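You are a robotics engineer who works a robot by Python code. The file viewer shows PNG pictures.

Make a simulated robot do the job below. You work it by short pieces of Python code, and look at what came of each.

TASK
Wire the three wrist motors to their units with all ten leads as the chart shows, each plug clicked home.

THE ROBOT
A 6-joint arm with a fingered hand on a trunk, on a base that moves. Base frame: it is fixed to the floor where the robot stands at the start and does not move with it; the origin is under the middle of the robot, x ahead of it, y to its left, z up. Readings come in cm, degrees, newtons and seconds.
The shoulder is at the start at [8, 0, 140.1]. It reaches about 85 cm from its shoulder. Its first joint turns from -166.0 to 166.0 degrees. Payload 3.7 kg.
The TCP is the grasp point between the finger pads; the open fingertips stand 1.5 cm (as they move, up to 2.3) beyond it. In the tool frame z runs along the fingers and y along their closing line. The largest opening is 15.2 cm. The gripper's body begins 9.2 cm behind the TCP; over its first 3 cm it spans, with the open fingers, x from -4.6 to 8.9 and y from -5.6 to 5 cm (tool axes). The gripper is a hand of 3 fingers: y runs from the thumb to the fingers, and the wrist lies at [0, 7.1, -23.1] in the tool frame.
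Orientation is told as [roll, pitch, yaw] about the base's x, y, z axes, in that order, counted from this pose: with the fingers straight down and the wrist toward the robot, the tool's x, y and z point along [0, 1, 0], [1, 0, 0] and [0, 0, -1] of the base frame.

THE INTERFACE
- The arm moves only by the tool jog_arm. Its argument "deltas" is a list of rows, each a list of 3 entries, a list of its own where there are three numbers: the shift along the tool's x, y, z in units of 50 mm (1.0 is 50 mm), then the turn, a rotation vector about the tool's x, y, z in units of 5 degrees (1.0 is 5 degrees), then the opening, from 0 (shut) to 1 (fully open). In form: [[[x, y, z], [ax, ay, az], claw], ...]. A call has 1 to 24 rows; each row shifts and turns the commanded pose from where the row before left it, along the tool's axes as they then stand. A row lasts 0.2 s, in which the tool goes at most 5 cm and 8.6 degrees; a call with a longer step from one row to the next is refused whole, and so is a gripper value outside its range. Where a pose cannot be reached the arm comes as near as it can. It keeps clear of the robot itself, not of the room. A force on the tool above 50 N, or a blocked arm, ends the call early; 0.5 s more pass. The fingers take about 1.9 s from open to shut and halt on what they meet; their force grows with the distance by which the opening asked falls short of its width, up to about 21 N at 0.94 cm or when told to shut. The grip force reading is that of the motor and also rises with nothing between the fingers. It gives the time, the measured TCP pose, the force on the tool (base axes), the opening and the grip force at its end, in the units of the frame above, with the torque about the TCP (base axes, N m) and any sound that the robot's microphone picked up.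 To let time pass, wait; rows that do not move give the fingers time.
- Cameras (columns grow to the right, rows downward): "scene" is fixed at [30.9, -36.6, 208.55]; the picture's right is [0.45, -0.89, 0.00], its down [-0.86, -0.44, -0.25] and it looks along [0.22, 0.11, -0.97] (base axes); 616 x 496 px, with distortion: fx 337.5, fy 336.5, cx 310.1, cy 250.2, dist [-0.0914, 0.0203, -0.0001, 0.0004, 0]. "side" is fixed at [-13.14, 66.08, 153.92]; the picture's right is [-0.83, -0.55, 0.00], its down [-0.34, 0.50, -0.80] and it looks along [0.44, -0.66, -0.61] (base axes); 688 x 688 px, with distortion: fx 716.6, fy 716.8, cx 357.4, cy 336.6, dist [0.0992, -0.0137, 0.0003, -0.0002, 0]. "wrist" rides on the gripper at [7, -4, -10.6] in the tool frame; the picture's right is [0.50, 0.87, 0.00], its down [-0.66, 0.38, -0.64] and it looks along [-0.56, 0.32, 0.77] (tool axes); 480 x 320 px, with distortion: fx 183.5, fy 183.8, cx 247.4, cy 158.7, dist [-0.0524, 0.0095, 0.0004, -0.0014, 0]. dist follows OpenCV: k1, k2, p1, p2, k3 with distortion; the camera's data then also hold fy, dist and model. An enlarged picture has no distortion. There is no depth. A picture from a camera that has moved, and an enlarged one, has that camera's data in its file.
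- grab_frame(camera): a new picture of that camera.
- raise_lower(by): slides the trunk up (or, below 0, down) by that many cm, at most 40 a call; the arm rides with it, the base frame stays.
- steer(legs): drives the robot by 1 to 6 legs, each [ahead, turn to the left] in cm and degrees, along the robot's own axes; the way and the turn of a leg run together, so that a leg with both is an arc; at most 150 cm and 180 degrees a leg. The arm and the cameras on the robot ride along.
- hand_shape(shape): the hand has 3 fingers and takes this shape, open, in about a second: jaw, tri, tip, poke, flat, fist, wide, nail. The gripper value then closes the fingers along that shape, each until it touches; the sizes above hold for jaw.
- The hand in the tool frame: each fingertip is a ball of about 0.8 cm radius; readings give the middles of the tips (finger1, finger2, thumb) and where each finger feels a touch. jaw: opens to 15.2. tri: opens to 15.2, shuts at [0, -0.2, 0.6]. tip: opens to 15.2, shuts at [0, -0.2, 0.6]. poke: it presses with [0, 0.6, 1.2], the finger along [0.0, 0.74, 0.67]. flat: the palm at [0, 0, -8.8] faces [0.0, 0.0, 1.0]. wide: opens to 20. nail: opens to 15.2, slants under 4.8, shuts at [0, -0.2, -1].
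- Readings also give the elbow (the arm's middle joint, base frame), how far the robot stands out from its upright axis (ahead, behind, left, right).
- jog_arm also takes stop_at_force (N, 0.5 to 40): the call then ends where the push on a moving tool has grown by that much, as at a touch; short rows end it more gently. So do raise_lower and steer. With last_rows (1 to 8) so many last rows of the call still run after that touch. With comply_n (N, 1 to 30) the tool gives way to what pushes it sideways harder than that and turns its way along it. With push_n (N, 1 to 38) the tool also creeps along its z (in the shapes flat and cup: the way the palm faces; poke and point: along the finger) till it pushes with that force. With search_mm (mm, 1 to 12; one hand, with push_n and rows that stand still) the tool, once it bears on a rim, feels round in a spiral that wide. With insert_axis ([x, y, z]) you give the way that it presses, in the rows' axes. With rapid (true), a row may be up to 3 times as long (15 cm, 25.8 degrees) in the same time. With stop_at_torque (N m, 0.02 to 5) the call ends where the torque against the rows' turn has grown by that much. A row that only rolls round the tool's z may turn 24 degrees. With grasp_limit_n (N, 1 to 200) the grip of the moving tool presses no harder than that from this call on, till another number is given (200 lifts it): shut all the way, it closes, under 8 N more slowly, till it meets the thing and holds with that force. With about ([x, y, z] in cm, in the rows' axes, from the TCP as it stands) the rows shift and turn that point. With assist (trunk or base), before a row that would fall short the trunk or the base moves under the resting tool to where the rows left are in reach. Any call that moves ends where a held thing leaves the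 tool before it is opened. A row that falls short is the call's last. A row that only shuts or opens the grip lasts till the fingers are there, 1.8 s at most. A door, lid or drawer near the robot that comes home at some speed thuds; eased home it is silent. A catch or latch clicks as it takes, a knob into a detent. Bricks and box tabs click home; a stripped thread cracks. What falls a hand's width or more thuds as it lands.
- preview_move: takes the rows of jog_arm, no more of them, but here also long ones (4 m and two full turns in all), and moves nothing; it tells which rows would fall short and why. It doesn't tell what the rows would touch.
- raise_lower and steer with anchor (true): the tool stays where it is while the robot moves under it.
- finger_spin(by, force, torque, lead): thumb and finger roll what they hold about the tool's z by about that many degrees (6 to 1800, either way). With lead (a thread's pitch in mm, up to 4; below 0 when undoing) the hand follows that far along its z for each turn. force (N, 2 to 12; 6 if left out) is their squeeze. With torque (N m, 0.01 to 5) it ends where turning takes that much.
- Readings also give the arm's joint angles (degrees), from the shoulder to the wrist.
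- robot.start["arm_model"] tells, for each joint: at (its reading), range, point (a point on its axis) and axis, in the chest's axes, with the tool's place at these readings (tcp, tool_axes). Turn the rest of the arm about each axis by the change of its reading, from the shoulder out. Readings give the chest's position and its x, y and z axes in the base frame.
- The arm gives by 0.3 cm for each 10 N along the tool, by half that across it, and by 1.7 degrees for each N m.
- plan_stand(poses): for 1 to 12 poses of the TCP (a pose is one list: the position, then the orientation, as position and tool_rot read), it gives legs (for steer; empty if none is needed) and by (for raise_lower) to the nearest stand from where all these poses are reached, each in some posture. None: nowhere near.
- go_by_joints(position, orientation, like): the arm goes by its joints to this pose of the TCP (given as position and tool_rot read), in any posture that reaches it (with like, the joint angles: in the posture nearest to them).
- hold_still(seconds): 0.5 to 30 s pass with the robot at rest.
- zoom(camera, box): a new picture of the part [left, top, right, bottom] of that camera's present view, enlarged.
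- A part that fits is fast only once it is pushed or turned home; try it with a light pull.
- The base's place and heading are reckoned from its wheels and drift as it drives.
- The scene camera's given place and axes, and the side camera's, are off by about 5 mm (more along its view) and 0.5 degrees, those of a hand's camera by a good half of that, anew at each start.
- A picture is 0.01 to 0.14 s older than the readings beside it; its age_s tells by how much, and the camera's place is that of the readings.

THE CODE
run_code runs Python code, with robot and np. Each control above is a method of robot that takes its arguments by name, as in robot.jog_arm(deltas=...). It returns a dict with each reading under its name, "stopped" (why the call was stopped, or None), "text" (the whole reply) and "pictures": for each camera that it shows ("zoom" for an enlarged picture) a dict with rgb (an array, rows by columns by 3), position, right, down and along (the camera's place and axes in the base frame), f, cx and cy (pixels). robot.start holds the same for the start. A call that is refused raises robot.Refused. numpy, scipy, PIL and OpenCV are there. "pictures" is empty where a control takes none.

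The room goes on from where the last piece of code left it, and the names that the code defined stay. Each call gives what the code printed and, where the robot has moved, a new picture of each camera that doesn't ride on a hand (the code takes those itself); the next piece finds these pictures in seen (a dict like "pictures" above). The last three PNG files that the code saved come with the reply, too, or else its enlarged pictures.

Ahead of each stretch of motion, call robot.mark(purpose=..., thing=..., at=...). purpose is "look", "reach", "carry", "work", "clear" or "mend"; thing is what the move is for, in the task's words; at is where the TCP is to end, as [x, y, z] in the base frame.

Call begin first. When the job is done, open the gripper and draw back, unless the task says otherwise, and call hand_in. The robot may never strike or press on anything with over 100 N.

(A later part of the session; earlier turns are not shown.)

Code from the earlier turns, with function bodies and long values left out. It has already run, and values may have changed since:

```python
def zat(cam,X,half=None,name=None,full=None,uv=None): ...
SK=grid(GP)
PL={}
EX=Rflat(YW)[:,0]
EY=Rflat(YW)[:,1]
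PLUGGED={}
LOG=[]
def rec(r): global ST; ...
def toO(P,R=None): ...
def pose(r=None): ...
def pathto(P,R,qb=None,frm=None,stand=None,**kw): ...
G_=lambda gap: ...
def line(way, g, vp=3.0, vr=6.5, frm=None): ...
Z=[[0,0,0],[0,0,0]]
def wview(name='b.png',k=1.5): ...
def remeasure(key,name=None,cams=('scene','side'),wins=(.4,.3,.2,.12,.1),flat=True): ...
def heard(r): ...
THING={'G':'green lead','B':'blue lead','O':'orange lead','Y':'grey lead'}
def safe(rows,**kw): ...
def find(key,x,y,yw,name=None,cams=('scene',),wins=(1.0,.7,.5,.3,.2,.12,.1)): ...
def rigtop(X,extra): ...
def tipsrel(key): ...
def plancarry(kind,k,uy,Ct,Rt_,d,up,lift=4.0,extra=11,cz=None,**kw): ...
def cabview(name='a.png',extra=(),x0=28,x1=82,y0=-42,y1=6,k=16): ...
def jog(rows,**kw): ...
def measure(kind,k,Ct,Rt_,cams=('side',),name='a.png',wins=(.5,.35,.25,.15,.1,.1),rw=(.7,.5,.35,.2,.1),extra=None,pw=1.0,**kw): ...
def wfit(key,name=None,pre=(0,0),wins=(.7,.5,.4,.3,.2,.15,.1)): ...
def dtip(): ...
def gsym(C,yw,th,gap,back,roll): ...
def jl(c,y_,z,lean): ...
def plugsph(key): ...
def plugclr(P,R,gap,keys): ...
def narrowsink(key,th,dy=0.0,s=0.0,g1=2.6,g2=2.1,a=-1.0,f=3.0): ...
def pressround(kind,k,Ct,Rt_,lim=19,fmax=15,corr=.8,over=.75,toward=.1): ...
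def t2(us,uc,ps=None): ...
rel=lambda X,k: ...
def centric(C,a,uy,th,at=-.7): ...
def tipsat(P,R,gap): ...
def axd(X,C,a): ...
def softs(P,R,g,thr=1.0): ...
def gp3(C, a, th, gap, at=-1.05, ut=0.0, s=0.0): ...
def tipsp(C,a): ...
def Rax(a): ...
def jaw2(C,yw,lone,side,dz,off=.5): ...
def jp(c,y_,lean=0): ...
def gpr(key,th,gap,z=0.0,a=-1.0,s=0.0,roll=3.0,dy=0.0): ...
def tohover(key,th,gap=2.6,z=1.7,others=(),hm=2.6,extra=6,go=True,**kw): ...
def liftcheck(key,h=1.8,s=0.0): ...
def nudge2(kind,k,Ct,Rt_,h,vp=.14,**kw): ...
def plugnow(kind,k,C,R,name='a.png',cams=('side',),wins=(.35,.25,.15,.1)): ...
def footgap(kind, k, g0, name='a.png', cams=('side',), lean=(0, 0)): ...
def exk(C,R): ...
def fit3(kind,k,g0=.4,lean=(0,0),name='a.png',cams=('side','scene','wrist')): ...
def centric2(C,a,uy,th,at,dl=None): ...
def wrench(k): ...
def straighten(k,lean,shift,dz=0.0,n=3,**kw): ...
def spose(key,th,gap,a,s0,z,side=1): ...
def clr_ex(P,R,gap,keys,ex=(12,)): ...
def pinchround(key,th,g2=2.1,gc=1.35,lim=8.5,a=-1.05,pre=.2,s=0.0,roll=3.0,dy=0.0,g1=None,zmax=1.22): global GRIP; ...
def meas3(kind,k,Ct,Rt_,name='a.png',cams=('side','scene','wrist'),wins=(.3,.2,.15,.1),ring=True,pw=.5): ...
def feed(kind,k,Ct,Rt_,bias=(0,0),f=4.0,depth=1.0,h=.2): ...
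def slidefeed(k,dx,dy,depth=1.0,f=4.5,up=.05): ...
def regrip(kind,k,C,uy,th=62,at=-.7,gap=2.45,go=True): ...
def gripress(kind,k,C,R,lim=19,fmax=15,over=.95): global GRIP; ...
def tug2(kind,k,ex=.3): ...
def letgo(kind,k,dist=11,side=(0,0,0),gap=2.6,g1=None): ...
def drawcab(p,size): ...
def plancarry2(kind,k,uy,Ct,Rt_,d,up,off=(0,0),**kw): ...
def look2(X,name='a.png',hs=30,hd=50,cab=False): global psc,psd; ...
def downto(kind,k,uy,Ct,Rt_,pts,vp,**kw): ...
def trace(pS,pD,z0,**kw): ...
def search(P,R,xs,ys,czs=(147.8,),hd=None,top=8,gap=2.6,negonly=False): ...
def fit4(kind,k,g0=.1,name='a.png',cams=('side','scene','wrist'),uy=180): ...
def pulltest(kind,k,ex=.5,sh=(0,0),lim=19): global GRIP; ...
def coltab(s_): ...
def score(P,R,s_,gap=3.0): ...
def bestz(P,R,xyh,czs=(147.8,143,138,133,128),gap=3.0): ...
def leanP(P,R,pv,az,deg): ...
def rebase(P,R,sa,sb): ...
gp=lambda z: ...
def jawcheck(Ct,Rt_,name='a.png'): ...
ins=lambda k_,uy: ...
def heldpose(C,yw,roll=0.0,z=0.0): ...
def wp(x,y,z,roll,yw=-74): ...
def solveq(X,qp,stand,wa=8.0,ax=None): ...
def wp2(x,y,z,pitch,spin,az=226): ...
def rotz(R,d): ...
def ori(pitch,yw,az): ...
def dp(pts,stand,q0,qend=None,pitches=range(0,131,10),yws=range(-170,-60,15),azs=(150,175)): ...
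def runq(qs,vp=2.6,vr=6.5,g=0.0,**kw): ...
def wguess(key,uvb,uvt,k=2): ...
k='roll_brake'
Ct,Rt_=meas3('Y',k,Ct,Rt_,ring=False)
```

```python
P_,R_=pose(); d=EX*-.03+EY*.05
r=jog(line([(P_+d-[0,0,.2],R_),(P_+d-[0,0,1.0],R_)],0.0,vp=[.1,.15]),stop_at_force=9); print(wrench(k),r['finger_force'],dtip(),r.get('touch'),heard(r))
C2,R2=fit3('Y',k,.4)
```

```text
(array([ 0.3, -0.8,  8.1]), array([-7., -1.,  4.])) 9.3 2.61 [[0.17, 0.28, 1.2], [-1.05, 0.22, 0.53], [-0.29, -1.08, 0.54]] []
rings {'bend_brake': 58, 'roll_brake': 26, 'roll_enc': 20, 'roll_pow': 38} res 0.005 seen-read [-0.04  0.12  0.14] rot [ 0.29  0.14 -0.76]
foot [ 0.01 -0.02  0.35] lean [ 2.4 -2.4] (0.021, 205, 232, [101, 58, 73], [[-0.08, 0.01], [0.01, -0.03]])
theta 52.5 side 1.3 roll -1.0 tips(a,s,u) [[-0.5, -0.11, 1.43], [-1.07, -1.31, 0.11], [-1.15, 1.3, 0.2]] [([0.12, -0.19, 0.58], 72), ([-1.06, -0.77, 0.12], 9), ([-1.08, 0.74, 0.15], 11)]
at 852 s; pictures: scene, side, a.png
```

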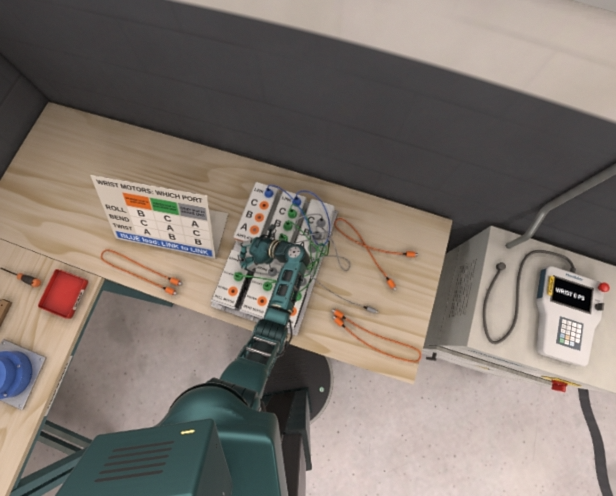

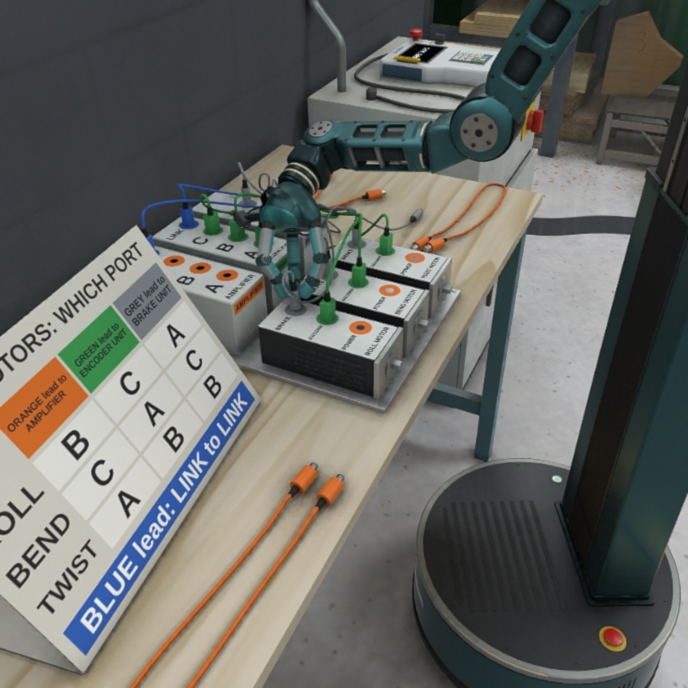

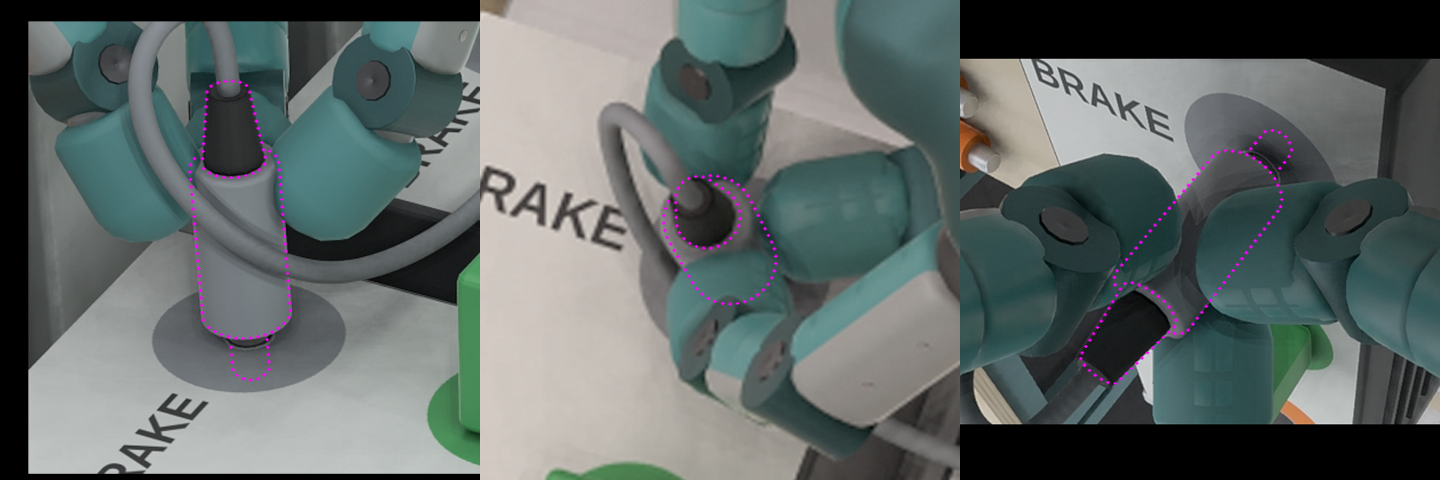

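```python
P_,R_=pose(); d=EX*-.08+EY*.1
r=jog(line([(P_+d-[0,0,.15],R_),(P_+d-[0,0,.7],R_)],0.0,vp=[.1,.14]),stop_at_force=7); print(wrench(k),r['finger_force'],dtip(),r.get('touch'),heard(r))
C2,R2=fit3('Y',k,.1)
```

```text
(array([ 1.1, -2.4,  9.6]), array([-4.,  2.,  4.])) 9.7 2.61 [[0.11, 0.13, 1.01], [-1.02, 0.18, 0.61], [-0.25, -1.06, 0.7]] ['heard: snap']
rings {'bend_brake': 58, 'roll_brake': 26, 'roll_enc': 23, 'roll_pow': 35} res 0.006 seen-read [-0.01  0.01 -0.03] rot [ 0.18  0.09 -0.94]
foot [ 0.    0.   -0.01] lean [ 0.2 -0.3] (0.018, 197, 240, [104, 57, 79], [[-0.01, 0.02], [0.01, 0.03]])
theta 49.5 side 0.8 roll -0.7 tips(a,s,u) [[-0.33, -0.02, 1.43], [-0.8, -1.32, 0.28], [-0.85, 1.29, 0.35]] [([0.2, -0.11, 0.7], 81), ([-0.72, -0.73, 0.23], 18), ([-0.64, 0.73, 0.23], 17)]
at 854 s; pictures: scene, side, a.png
```

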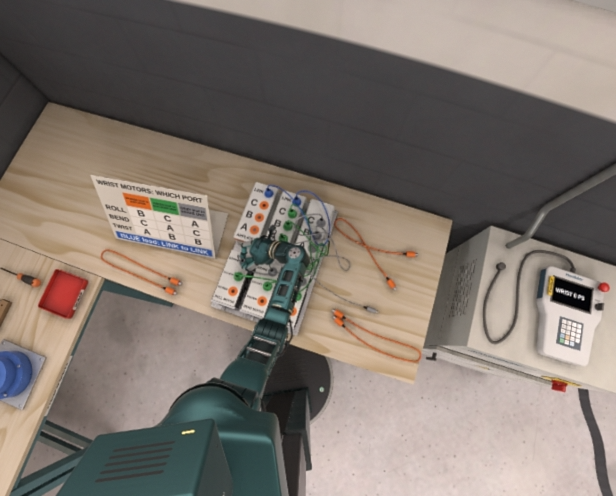

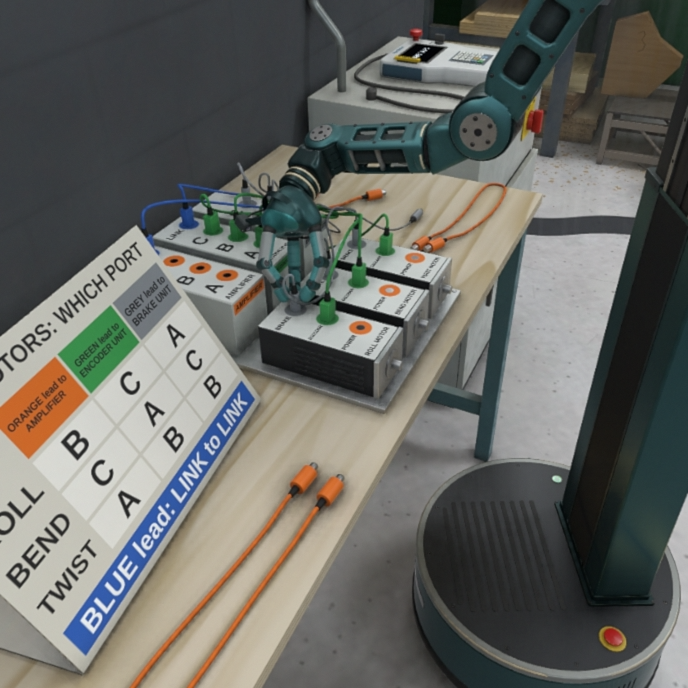

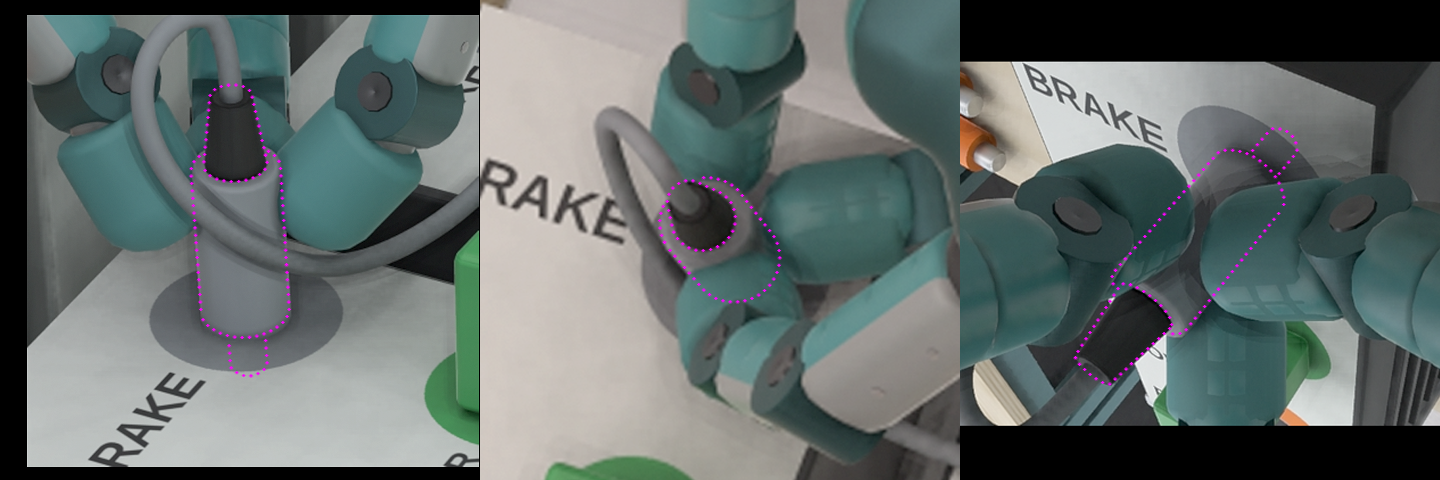

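```python
Fz,g_,C2,R2=tug2('Y',k,.45); print(Fz,g_,wrench(k),dtip())
```

```text
tug [1.93, -2.59, -9.14] []
rings {'bend_brake': 58, 'roll_brake': 27, 'roll_enc': 20, 'roll_pow': 37} res 0.005 seen-read [0.05 0.03 0.  ] rot [ 0.13  0.02 -0.87]
foot [-0.01  0.03  0.02] lean [-2.2  4. ] (0.018, 194, 231, [103, 53, 75], [[-0.05, 0.02], [0.02, 0.0]])
theta 45.1 side 0.4 roll -0.4 tips(a,s,u) [[-0.59, -0.04, 1.48], [-1.1, -1.31, 0.46], [-1.18, 1.29, 0.27]] [([-0.12, -0.02, 0.68], 88), ([-1.04, -0.82, 0.23], 16), ([-1.15, 0.65, 0.22], 18)]
-9.14 0.02 (array([ 1.5, -2.8, -9.1]), array([7., 5., 4.])) 2.61
at 855 s; pictures: scene, side, a.png
```

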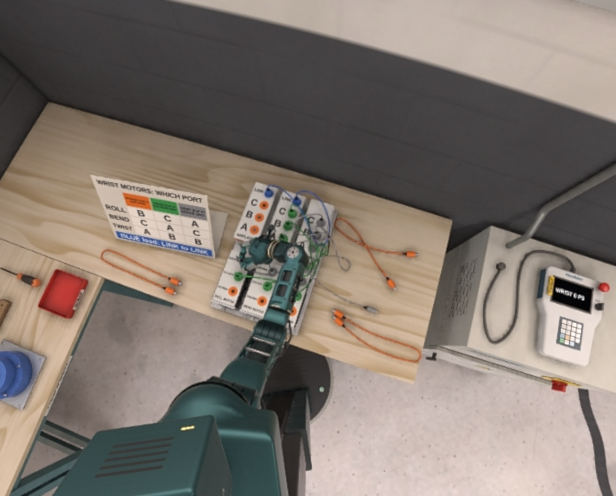

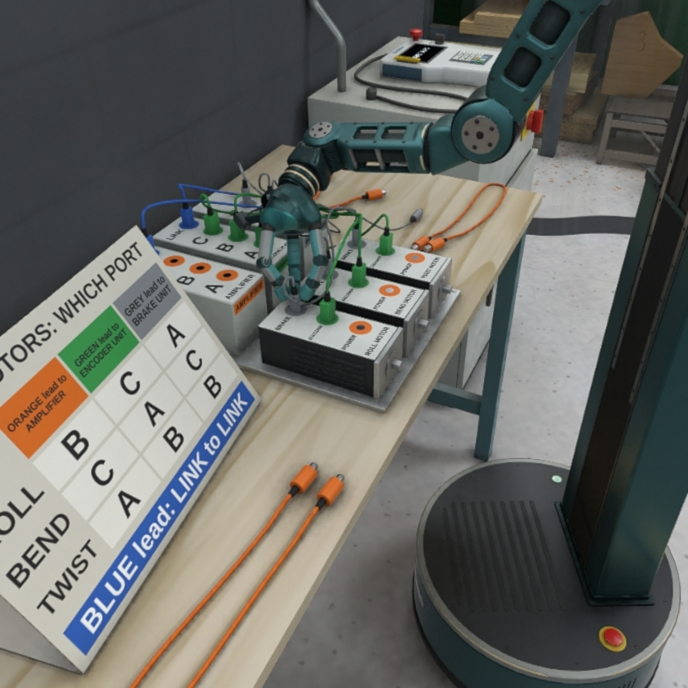

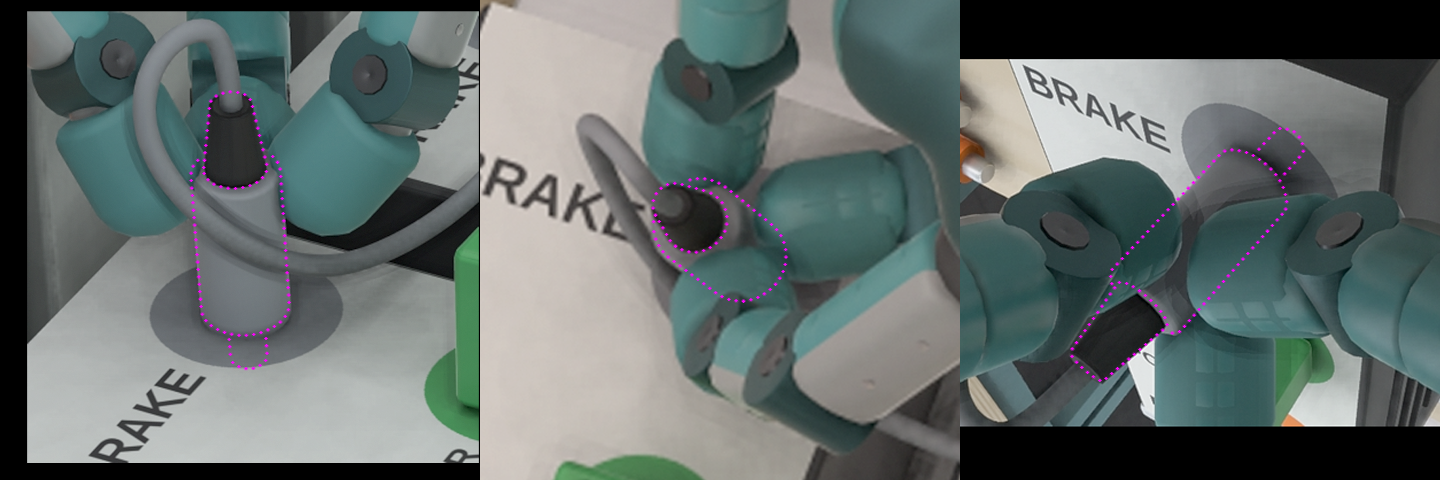

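```python
P_,R_=pose(); r=jog(line([(P_+EX*.14-EY*.25-[0,0,.14],R_)],0.0,vp=.12)+[Z+[0.0]]*2); print(wrench(k),heard(r),dtip()); C2,R2=fit3('Y',k,.05)
```

```text
(array([ 0. , -1.5, -1.8]), array([2., 1., 2.])) [] 2.0
rings {'bend_brake': 58, 'roll_brake': 29, 'roll_enc': 14, 'roll_pow': 37} res 0.004 seen-read [-0.12 -0.03  0.05] rot [ 0.16  0.14 -0.8 ]
foot [-0.02  0.02  0.01] lean [-1.   3.5] (0.017, 200, 224, [112, 55, 57], [[-0.09, 0.03], [0.01, 0.0]])
theta 45.8 side 1.5 roll -1.5 tips(a,s,u) [[-0.97, -0.18, 1.72], [-1.3, -1.19, 0.71], [-1.3, 0.81, 0.86]] [None, ([-0.95, -0.78, 0.12], 8), ([-1.25, 0.5, 0.65], 53)]
at 856 s; pictures: scene, side, a.png
```

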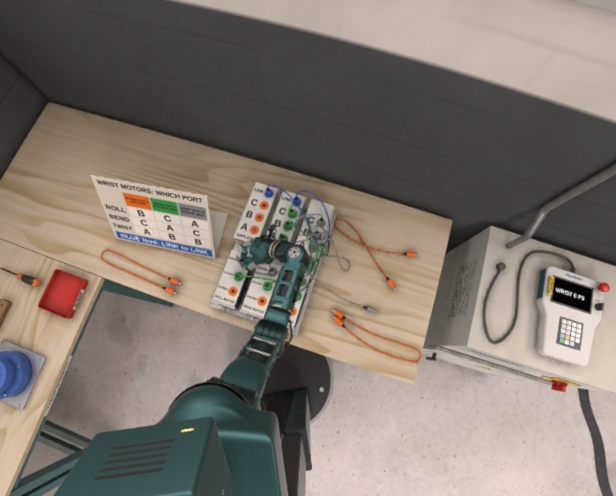

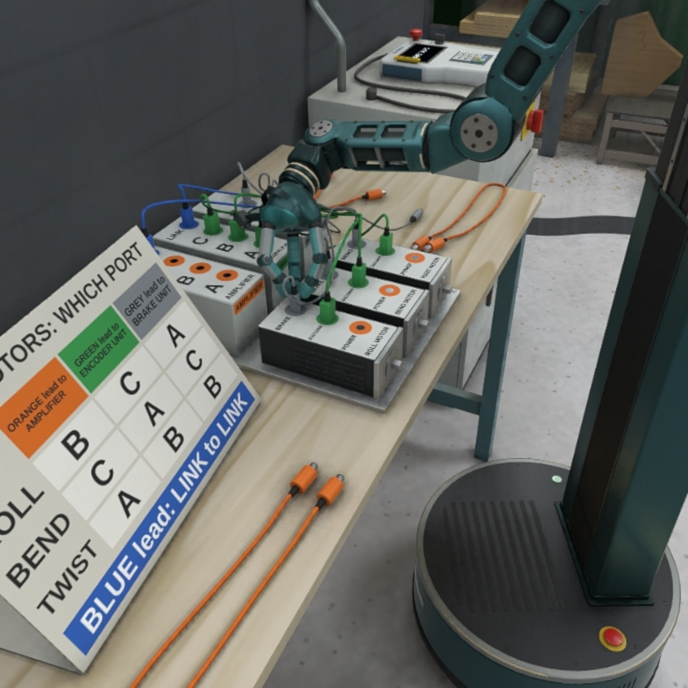

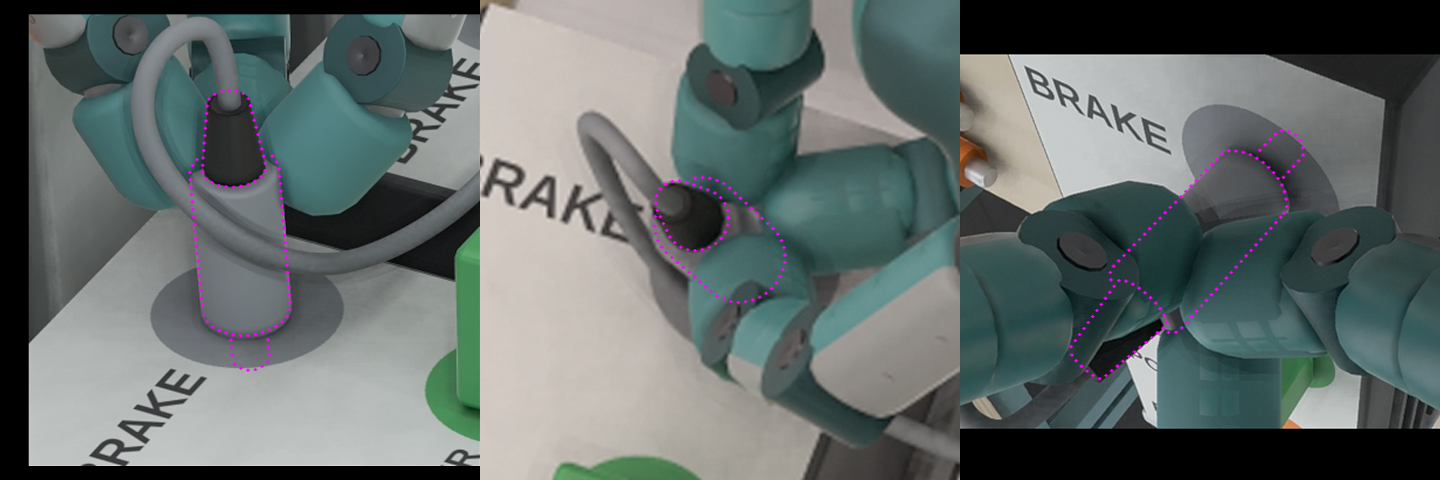

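```python
def wr_(l,k_):
    F=np.array(l.get('mean force') or l['force']); M=np.array(l.get('mean moment') or l['moment']); P_=np.array(l['position'])+[.55,.2,.25]; return F.round(1),(M*100+np.cross(P_-(SK[k_]-[0,0,.3]),F)).round(0)
for i in list(range(246,263)):
    l=LOG[i]; print(i,np.round(l['position'],2),*wr_(l,'bend_brake'),[x for x in l['text'].split('\n') if x.startswith('heard')],(l['stopped'] or '')[:20])
for i in (161,162,163,164):
    l=LOG[i]; print(i,np.round(l['position'],2),*wr_(l,'twist_brake'),l['moment'],[x for x in l['text'].split('\n') if x.startswith('heard')],(l['stopped'] or '')[:20])
```

```text
246 [ 45.7  -15.11  93.  ] [ 0.  -0.7 -0.7] [3. 0. 1.] [] 
247 [ 45.48 -15.23  93.01] [ 0.9 -2.2  0.2] [ 0.  2. -0.] [] 
248 [ 45.71 -15.27  92.57] [ 0.  -1.1  2.9] [-9. -3.  1.] ['heard: snap'] stopped in row 10: t
249 [ 45.59 -15.22  92.61] [ 0.4 -1.5 -0.9] [-4. -2. -4.] [] 
250 [ 45.68 -15.18  92.82] [ 0.3 -2.7 -2. ] [-5. -6.  3.] [] 
251 [ 45.71 -15.18  93.01] [ 0.2 -1.2  0.2] [ 1. -1.  3.] [] 
252 [ 45.58 -15.3   92.88] [ 0.2 -0.3  6.6] [-1.  3. -3.] [] 
253 [ 45.67 -15.28  92.52] [-0.3  0.2  8.2] [-1.  2. -3.] [] 
254 [ 45.67 -15.31  92.44] [-1.7  0.3 15.6] [-17.  -4.  -2.] [] 
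255 [ 45.63 -15.23  92.58] [ 3.   0.9 -0.3] [-3.  7.  1.] [] 
256 [ 45.67 -15.2   94.35] [-0.9 -1.3 -0.4] [ 9. -5. -5.] ['heard: pop'] 
257 [ 45.36 -14.86  93.89] [0.3 0.  0. ] [-3.  2.  2.] [] 
258 [ 45.41 -15.01  93.87] [ 1.  -0.1 -0.5] [ 2.  7. -1.] [] 
259 [ 45.53 -15.12  93.07] [2.  0.1 4. ] [2. 6. 1.] [] 
260 [ 45.61 -15.01  92.62] [-0.1 -1.8 10.2] [-1.  0. -2.] ['heard: snap'] 
261 [ 45.64 -15.05  92.66] [ 0.2 -0.2 -3.4] [1. 2. 1.] [] 
262 [ 45.65 -15.04  92.7 ] [-0.4 -0.8 -7.8] [ 2. -1.  2.] [] 
161 [ 47.48 -27.21  92.46] [ 0.  -0.6  7.9] [-2.  8.  3.] [0.08, 0.1, 0.03] [] 
162 [ 47.41 -27.35  91.93] [ 0.9 -0.1 13.5] [-4. 12.  3.] [0.18, 0.13, 0.02] ['heard: snap'] 
163 [ 47.49 -27.16  92.02] [ 0.7 -2.5 -6.4] [5. 9. 4.] [-0.1, 0.05, 0.04] [] 
164 [ 48.63 -30.59 103.01] [ 0.5  0.3 -0.1] [-5.  8.  3.] [-0.02, 0.01, 0.0] []
at 856 s; pictures: none, as the robot has not moved
```

```python
import inspect
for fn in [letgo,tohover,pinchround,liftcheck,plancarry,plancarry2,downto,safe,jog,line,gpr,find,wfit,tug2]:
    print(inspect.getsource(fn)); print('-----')
print(PLUGGED)
print(pose())
```

```text
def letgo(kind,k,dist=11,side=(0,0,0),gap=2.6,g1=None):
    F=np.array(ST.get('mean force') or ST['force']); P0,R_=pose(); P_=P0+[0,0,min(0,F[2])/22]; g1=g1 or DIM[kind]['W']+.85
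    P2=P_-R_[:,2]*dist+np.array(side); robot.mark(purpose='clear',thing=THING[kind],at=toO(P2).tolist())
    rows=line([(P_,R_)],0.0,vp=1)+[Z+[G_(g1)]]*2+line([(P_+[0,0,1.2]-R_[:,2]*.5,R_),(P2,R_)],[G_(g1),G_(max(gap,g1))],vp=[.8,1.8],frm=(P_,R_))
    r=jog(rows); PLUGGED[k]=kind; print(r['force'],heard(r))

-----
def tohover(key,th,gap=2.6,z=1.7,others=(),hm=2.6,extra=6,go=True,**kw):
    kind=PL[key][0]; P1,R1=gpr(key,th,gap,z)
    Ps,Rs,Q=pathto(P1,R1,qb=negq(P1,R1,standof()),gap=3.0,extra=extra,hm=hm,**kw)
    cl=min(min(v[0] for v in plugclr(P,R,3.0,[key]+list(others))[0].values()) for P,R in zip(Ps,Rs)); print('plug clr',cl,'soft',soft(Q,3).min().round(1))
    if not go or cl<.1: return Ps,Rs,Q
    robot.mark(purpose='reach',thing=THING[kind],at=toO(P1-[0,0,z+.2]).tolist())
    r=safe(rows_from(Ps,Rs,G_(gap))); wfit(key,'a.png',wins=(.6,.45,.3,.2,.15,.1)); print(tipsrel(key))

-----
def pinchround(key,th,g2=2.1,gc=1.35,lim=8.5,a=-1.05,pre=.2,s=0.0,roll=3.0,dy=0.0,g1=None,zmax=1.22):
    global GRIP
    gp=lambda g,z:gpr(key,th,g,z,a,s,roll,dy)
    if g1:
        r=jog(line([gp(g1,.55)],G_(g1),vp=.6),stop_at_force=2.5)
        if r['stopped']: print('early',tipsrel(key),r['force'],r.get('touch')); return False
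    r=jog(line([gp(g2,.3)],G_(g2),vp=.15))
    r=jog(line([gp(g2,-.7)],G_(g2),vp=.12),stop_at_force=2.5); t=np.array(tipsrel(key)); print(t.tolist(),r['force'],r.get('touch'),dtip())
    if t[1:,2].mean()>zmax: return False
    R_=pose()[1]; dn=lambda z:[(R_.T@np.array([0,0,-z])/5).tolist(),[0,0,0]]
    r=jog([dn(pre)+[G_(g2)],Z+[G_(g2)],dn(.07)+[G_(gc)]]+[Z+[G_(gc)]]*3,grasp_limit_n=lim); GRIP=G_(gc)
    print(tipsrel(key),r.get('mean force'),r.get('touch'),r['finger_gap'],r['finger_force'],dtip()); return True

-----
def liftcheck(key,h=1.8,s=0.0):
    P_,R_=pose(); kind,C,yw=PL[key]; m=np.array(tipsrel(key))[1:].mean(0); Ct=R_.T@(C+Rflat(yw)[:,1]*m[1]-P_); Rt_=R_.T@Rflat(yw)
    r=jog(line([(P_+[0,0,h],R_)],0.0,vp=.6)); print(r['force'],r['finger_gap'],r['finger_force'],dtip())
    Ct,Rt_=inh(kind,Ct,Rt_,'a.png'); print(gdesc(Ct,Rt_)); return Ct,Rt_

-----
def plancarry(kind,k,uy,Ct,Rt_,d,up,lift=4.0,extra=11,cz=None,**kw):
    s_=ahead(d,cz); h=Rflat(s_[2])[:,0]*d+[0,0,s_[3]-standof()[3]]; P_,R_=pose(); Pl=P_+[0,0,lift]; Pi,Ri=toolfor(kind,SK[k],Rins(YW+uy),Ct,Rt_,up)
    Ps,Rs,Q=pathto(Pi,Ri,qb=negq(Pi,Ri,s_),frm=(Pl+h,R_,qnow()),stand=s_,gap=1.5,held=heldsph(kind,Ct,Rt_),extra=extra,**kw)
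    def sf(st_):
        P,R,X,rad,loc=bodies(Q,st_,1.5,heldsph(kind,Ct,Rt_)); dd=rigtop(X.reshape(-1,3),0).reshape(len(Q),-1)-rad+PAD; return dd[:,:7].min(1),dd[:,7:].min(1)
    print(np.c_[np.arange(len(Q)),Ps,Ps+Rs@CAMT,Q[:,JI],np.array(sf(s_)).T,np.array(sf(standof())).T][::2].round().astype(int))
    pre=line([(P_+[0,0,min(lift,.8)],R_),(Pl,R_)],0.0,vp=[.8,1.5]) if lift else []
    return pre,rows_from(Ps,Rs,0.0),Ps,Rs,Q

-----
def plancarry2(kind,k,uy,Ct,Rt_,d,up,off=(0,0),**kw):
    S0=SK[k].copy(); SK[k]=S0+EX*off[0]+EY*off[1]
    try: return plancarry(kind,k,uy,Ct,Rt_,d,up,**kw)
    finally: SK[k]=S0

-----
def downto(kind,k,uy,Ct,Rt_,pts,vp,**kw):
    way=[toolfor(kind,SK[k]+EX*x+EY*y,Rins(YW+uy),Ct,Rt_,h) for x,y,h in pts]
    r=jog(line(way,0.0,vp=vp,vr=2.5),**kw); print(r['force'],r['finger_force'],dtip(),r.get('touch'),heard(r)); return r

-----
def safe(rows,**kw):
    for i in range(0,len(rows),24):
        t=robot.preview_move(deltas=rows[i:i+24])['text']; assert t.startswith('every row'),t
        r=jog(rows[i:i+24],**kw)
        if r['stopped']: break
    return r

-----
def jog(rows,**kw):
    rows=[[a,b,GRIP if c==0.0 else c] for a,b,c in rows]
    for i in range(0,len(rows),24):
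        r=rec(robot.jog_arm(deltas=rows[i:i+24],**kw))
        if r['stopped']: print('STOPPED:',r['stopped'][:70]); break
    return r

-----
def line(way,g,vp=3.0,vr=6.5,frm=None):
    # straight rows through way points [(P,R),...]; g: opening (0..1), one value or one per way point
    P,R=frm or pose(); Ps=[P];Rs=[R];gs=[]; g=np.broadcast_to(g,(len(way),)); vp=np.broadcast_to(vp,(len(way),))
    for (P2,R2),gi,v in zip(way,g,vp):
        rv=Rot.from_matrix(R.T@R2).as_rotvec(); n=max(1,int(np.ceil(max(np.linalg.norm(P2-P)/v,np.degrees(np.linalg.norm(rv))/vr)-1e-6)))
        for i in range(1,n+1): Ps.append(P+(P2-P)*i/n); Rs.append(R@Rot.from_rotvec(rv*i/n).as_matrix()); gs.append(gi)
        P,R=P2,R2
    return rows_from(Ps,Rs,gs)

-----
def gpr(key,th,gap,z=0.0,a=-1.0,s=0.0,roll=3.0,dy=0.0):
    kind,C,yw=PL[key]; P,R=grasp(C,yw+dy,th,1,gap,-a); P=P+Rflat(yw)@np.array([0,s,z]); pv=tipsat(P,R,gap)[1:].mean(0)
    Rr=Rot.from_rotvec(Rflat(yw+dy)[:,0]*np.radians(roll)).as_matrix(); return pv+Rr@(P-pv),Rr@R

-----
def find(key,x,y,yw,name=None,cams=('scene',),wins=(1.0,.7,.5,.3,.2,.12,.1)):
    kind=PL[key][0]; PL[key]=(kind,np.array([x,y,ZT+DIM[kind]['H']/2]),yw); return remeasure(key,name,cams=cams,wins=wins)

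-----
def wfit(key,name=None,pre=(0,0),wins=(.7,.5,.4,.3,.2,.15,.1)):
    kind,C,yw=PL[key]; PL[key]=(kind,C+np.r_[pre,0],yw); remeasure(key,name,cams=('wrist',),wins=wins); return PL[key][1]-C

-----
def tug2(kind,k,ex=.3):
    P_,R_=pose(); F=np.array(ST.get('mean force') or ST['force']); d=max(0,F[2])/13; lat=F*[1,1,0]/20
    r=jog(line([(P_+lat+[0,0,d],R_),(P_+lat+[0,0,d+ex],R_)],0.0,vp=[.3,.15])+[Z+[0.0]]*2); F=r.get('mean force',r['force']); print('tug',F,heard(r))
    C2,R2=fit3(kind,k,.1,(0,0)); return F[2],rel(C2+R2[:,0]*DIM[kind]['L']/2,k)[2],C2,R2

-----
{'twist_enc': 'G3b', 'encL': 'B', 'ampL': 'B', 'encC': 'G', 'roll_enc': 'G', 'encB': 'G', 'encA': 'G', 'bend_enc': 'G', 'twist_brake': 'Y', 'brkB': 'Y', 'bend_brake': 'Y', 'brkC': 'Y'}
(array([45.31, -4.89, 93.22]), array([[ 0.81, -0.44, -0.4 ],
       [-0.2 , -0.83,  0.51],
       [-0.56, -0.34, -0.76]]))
at 856 s; pictures: none, as the robot has not moved
```

```python
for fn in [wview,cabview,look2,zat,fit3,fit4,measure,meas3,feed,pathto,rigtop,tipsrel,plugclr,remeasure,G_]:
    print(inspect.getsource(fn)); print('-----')
print(ST.get('force'),ST.get('finger_gap'),ST.get('touch'))
print(PL)
from PIL import Image
p=robot.grab_frame(camera='wrist')['pictures']['wrist']; Image.fromarray(p['rgb']).resize((960,640),Image.LANCZOS).save('a.png')
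p=robot.grab_frame(camera='scene')['pictures']['scene']; Image.fromarray(p['rgb']).resize((1232,992),Image.LANCZOS).save('b.png')
p=robot.grab_frame(camera='side')['pictures']['side']; Image.fromarray(p['rgb']).save('c.png')
```

```text
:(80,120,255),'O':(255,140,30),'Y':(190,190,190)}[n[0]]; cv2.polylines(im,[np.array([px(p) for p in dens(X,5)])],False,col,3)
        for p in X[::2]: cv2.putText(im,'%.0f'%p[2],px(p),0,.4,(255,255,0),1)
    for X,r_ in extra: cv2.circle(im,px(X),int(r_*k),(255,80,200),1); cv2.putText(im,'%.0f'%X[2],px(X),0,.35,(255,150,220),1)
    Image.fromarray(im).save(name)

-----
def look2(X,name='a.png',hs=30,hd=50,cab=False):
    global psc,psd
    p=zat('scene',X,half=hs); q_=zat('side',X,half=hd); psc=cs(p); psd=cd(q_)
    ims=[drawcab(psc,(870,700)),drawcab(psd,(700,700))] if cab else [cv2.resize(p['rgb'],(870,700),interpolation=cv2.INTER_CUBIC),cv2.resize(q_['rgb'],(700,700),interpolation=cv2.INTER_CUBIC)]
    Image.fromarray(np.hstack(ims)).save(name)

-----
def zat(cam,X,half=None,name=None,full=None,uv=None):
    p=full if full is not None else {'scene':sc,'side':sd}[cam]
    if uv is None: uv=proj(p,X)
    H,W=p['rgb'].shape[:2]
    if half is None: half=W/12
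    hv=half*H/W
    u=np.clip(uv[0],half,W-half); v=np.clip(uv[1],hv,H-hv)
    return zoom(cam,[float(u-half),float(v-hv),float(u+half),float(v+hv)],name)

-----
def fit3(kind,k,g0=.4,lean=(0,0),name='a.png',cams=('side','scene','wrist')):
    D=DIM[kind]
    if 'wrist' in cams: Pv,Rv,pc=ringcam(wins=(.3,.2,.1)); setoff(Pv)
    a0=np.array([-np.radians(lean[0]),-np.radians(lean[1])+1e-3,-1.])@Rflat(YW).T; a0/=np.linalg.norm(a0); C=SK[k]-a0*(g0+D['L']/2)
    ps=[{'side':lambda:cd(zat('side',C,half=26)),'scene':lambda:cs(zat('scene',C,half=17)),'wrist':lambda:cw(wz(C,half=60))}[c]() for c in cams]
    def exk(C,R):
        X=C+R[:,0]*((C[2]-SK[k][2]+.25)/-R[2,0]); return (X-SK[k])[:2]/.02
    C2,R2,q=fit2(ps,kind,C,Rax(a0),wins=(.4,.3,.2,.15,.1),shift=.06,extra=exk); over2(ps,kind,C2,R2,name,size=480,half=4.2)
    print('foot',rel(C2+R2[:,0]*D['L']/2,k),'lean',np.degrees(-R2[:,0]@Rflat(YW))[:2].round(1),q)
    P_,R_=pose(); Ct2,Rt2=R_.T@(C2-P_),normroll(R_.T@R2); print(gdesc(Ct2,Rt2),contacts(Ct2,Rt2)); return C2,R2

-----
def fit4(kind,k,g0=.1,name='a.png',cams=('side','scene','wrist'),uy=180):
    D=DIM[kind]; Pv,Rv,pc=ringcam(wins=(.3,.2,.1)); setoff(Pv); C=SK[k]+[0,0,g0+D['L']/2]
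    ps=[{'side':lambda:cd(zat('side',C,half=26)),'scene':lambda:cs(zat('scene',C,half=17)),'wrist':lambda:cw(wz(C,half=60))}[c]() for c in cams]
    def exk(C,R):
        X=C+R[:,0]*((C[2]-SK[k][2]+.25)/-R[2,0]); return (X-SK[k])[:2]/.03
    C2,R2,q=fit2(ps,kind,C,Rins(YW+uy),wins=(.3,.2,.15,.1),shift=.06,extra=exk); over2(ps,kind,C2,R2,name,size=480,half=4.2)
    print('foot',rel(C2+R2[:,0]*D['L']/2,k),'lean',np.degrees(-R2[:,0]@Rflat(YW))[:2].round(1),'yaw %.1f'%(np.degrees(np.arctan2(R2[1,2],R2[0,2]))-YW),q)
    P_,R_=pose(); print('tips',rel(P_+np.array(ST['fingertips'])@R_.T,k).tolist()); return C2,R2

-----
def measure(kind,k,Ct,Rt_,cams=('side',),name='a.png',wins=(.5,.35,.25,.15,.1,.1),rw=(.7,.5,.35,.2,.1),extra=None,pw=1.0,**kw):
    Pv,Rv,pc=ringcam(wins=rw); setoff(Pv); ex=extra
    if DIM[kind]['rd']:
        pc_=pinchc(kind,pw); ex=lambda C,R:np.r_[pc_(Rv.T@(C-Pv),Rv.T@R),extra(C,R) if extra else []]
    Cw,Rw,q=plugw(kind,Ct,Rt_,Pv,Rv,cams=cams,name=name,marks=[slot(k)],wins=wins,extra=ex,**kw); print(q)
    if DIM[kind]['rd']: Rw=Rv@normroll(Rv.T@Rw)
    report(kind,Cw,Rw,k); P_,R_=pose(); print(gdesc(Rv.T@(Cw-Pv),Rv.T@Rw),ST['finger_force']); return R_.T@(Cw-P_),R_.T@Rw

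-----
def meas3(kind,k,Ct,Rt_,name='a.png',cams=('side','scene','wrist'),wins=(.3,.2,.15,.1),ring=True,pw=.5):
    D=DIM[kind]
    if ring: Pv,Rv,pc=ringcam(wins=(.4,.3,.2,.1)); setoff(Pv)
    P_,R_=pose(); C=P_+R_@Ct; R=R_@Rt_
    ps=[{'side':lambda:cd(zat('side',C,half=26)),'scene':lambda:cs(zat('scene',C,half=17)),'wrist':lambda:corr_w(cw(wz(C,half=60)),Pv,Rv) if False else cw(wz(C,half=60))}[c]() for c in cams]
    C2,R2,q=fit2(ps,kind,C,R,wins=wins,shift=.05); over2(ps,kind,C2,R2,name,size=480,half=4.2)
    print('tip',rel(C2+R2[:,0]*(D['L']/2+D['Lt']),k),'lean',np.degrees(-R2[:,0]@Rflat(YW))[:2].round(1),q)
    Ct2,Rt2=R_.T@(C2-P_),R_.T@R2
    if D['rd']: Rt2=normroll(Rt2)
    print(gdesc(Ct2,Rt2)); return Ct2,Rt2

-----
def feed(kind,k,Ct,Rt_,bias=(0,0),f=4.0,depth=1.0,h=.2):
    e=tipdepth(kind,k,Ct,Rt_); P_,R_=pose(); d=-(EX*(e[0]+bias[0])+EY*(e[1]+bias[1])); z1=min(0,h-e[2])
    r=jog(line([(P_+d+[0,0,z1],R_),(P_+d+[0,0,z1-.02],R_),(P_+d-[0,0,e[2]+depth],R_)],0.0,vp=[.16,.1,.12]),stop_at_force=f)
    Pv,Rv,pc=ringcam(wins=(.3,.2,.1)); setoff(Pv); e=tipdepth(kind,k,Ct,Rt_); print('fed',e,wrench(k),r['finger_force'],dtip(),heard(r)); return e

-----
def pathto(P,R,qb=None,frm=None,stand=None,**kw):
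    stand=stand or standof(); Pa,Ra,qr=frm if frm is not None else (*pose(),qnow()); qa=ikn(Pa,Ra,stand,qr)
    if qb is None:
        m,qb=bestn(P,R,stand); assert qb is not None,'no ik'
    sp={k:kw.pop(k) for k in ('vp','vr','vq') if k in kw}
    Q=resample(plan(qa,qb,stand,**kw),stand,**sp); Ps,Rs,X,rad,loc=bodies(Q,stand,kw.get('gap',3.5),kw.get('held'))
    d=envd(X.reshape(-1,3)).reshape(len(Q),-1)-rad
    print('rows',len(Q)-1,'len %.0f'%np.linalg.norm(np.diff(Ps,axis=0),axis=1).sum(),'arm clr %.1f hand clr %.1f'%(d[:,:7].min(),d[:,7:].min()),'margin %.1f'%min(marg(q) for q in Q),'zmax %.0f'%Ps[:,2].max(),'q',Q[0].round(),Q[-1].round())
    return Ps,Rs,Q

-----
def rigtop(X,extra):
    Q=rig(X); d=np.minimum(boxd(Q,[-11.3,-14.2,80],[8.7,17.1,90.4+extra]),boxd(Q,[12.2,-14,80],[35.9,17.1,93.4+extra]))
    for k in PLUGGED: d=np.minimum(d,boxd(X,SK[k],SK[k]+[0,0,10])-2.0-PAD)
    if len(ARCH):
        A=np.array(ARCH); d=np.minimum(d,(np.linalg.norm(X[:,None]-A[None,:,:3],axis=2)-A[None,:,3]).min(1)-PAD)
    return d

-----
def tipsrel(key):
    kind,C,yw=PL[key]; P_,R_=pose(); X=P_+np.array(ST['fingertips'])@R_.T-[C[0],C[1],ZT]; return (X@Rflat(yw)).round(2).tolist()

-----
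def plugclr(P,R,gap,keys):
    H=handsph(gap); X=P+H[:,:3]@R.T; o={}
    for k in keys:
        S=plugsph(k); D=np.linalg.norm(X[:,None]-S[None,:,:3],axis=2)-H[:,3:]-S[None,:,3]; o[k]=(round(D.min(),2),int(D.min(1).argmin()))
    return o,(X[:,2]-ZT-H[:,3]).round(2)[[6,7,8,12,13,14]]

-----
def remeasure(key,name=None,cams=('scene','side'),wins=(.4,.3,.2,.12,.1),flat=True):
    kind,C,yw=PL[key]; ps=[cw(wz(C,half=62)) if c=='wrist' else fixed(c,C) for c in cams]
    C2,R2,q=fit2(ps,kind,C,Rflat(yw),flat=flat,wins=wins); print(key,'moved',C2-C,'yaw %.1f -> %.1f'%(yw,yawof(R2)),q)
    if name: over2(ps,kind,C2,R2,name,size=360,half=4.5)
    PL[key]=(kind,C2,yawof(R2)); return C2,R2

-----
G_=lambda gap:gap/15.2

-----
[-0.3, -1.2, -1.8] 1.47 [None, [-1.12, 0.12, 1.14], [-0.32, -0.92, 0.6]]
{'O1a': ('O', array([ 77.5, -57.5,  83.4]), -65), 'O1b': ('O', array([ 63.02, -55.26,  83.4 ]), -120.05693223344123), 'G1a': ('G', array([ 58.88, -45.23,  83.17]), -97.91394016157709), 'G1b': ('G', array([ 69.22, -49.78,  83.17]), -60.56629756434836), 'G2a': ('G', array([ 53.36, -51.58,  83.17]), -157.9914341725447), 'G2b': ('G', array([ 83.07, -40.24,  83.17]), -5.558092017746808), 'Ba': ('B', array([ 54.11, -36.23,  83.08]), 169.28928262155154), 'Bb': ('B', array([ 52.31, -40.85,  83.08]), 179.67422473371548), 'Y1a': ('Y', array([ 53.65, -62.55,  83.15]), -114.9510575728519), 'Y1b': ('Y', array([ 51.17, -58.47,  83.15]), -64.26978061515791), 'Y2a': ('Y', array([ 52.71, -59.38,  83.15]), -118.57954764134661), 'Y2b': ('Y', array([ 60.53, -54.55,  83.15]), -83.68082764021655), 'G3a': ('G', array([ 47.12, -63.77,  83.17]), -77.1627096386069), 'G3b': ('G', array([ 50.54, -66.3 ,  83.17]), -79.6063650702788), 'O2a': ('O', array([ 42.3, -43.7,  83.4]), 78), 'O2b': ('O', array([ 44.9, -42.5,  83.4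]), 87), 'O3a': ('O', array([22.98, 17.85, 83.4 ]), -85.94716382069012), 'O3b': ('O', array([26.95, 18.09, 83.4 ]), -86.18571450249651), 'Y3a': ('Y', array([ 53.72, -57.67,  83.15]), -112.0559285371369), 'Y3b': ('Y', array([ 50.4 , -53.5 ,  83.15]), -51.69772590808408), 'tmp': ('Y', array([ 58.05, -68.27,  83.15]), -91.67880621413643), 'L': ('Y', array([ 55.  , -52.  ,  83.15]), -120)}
at 856 s; pictures: a.png, b.png, c.png
```

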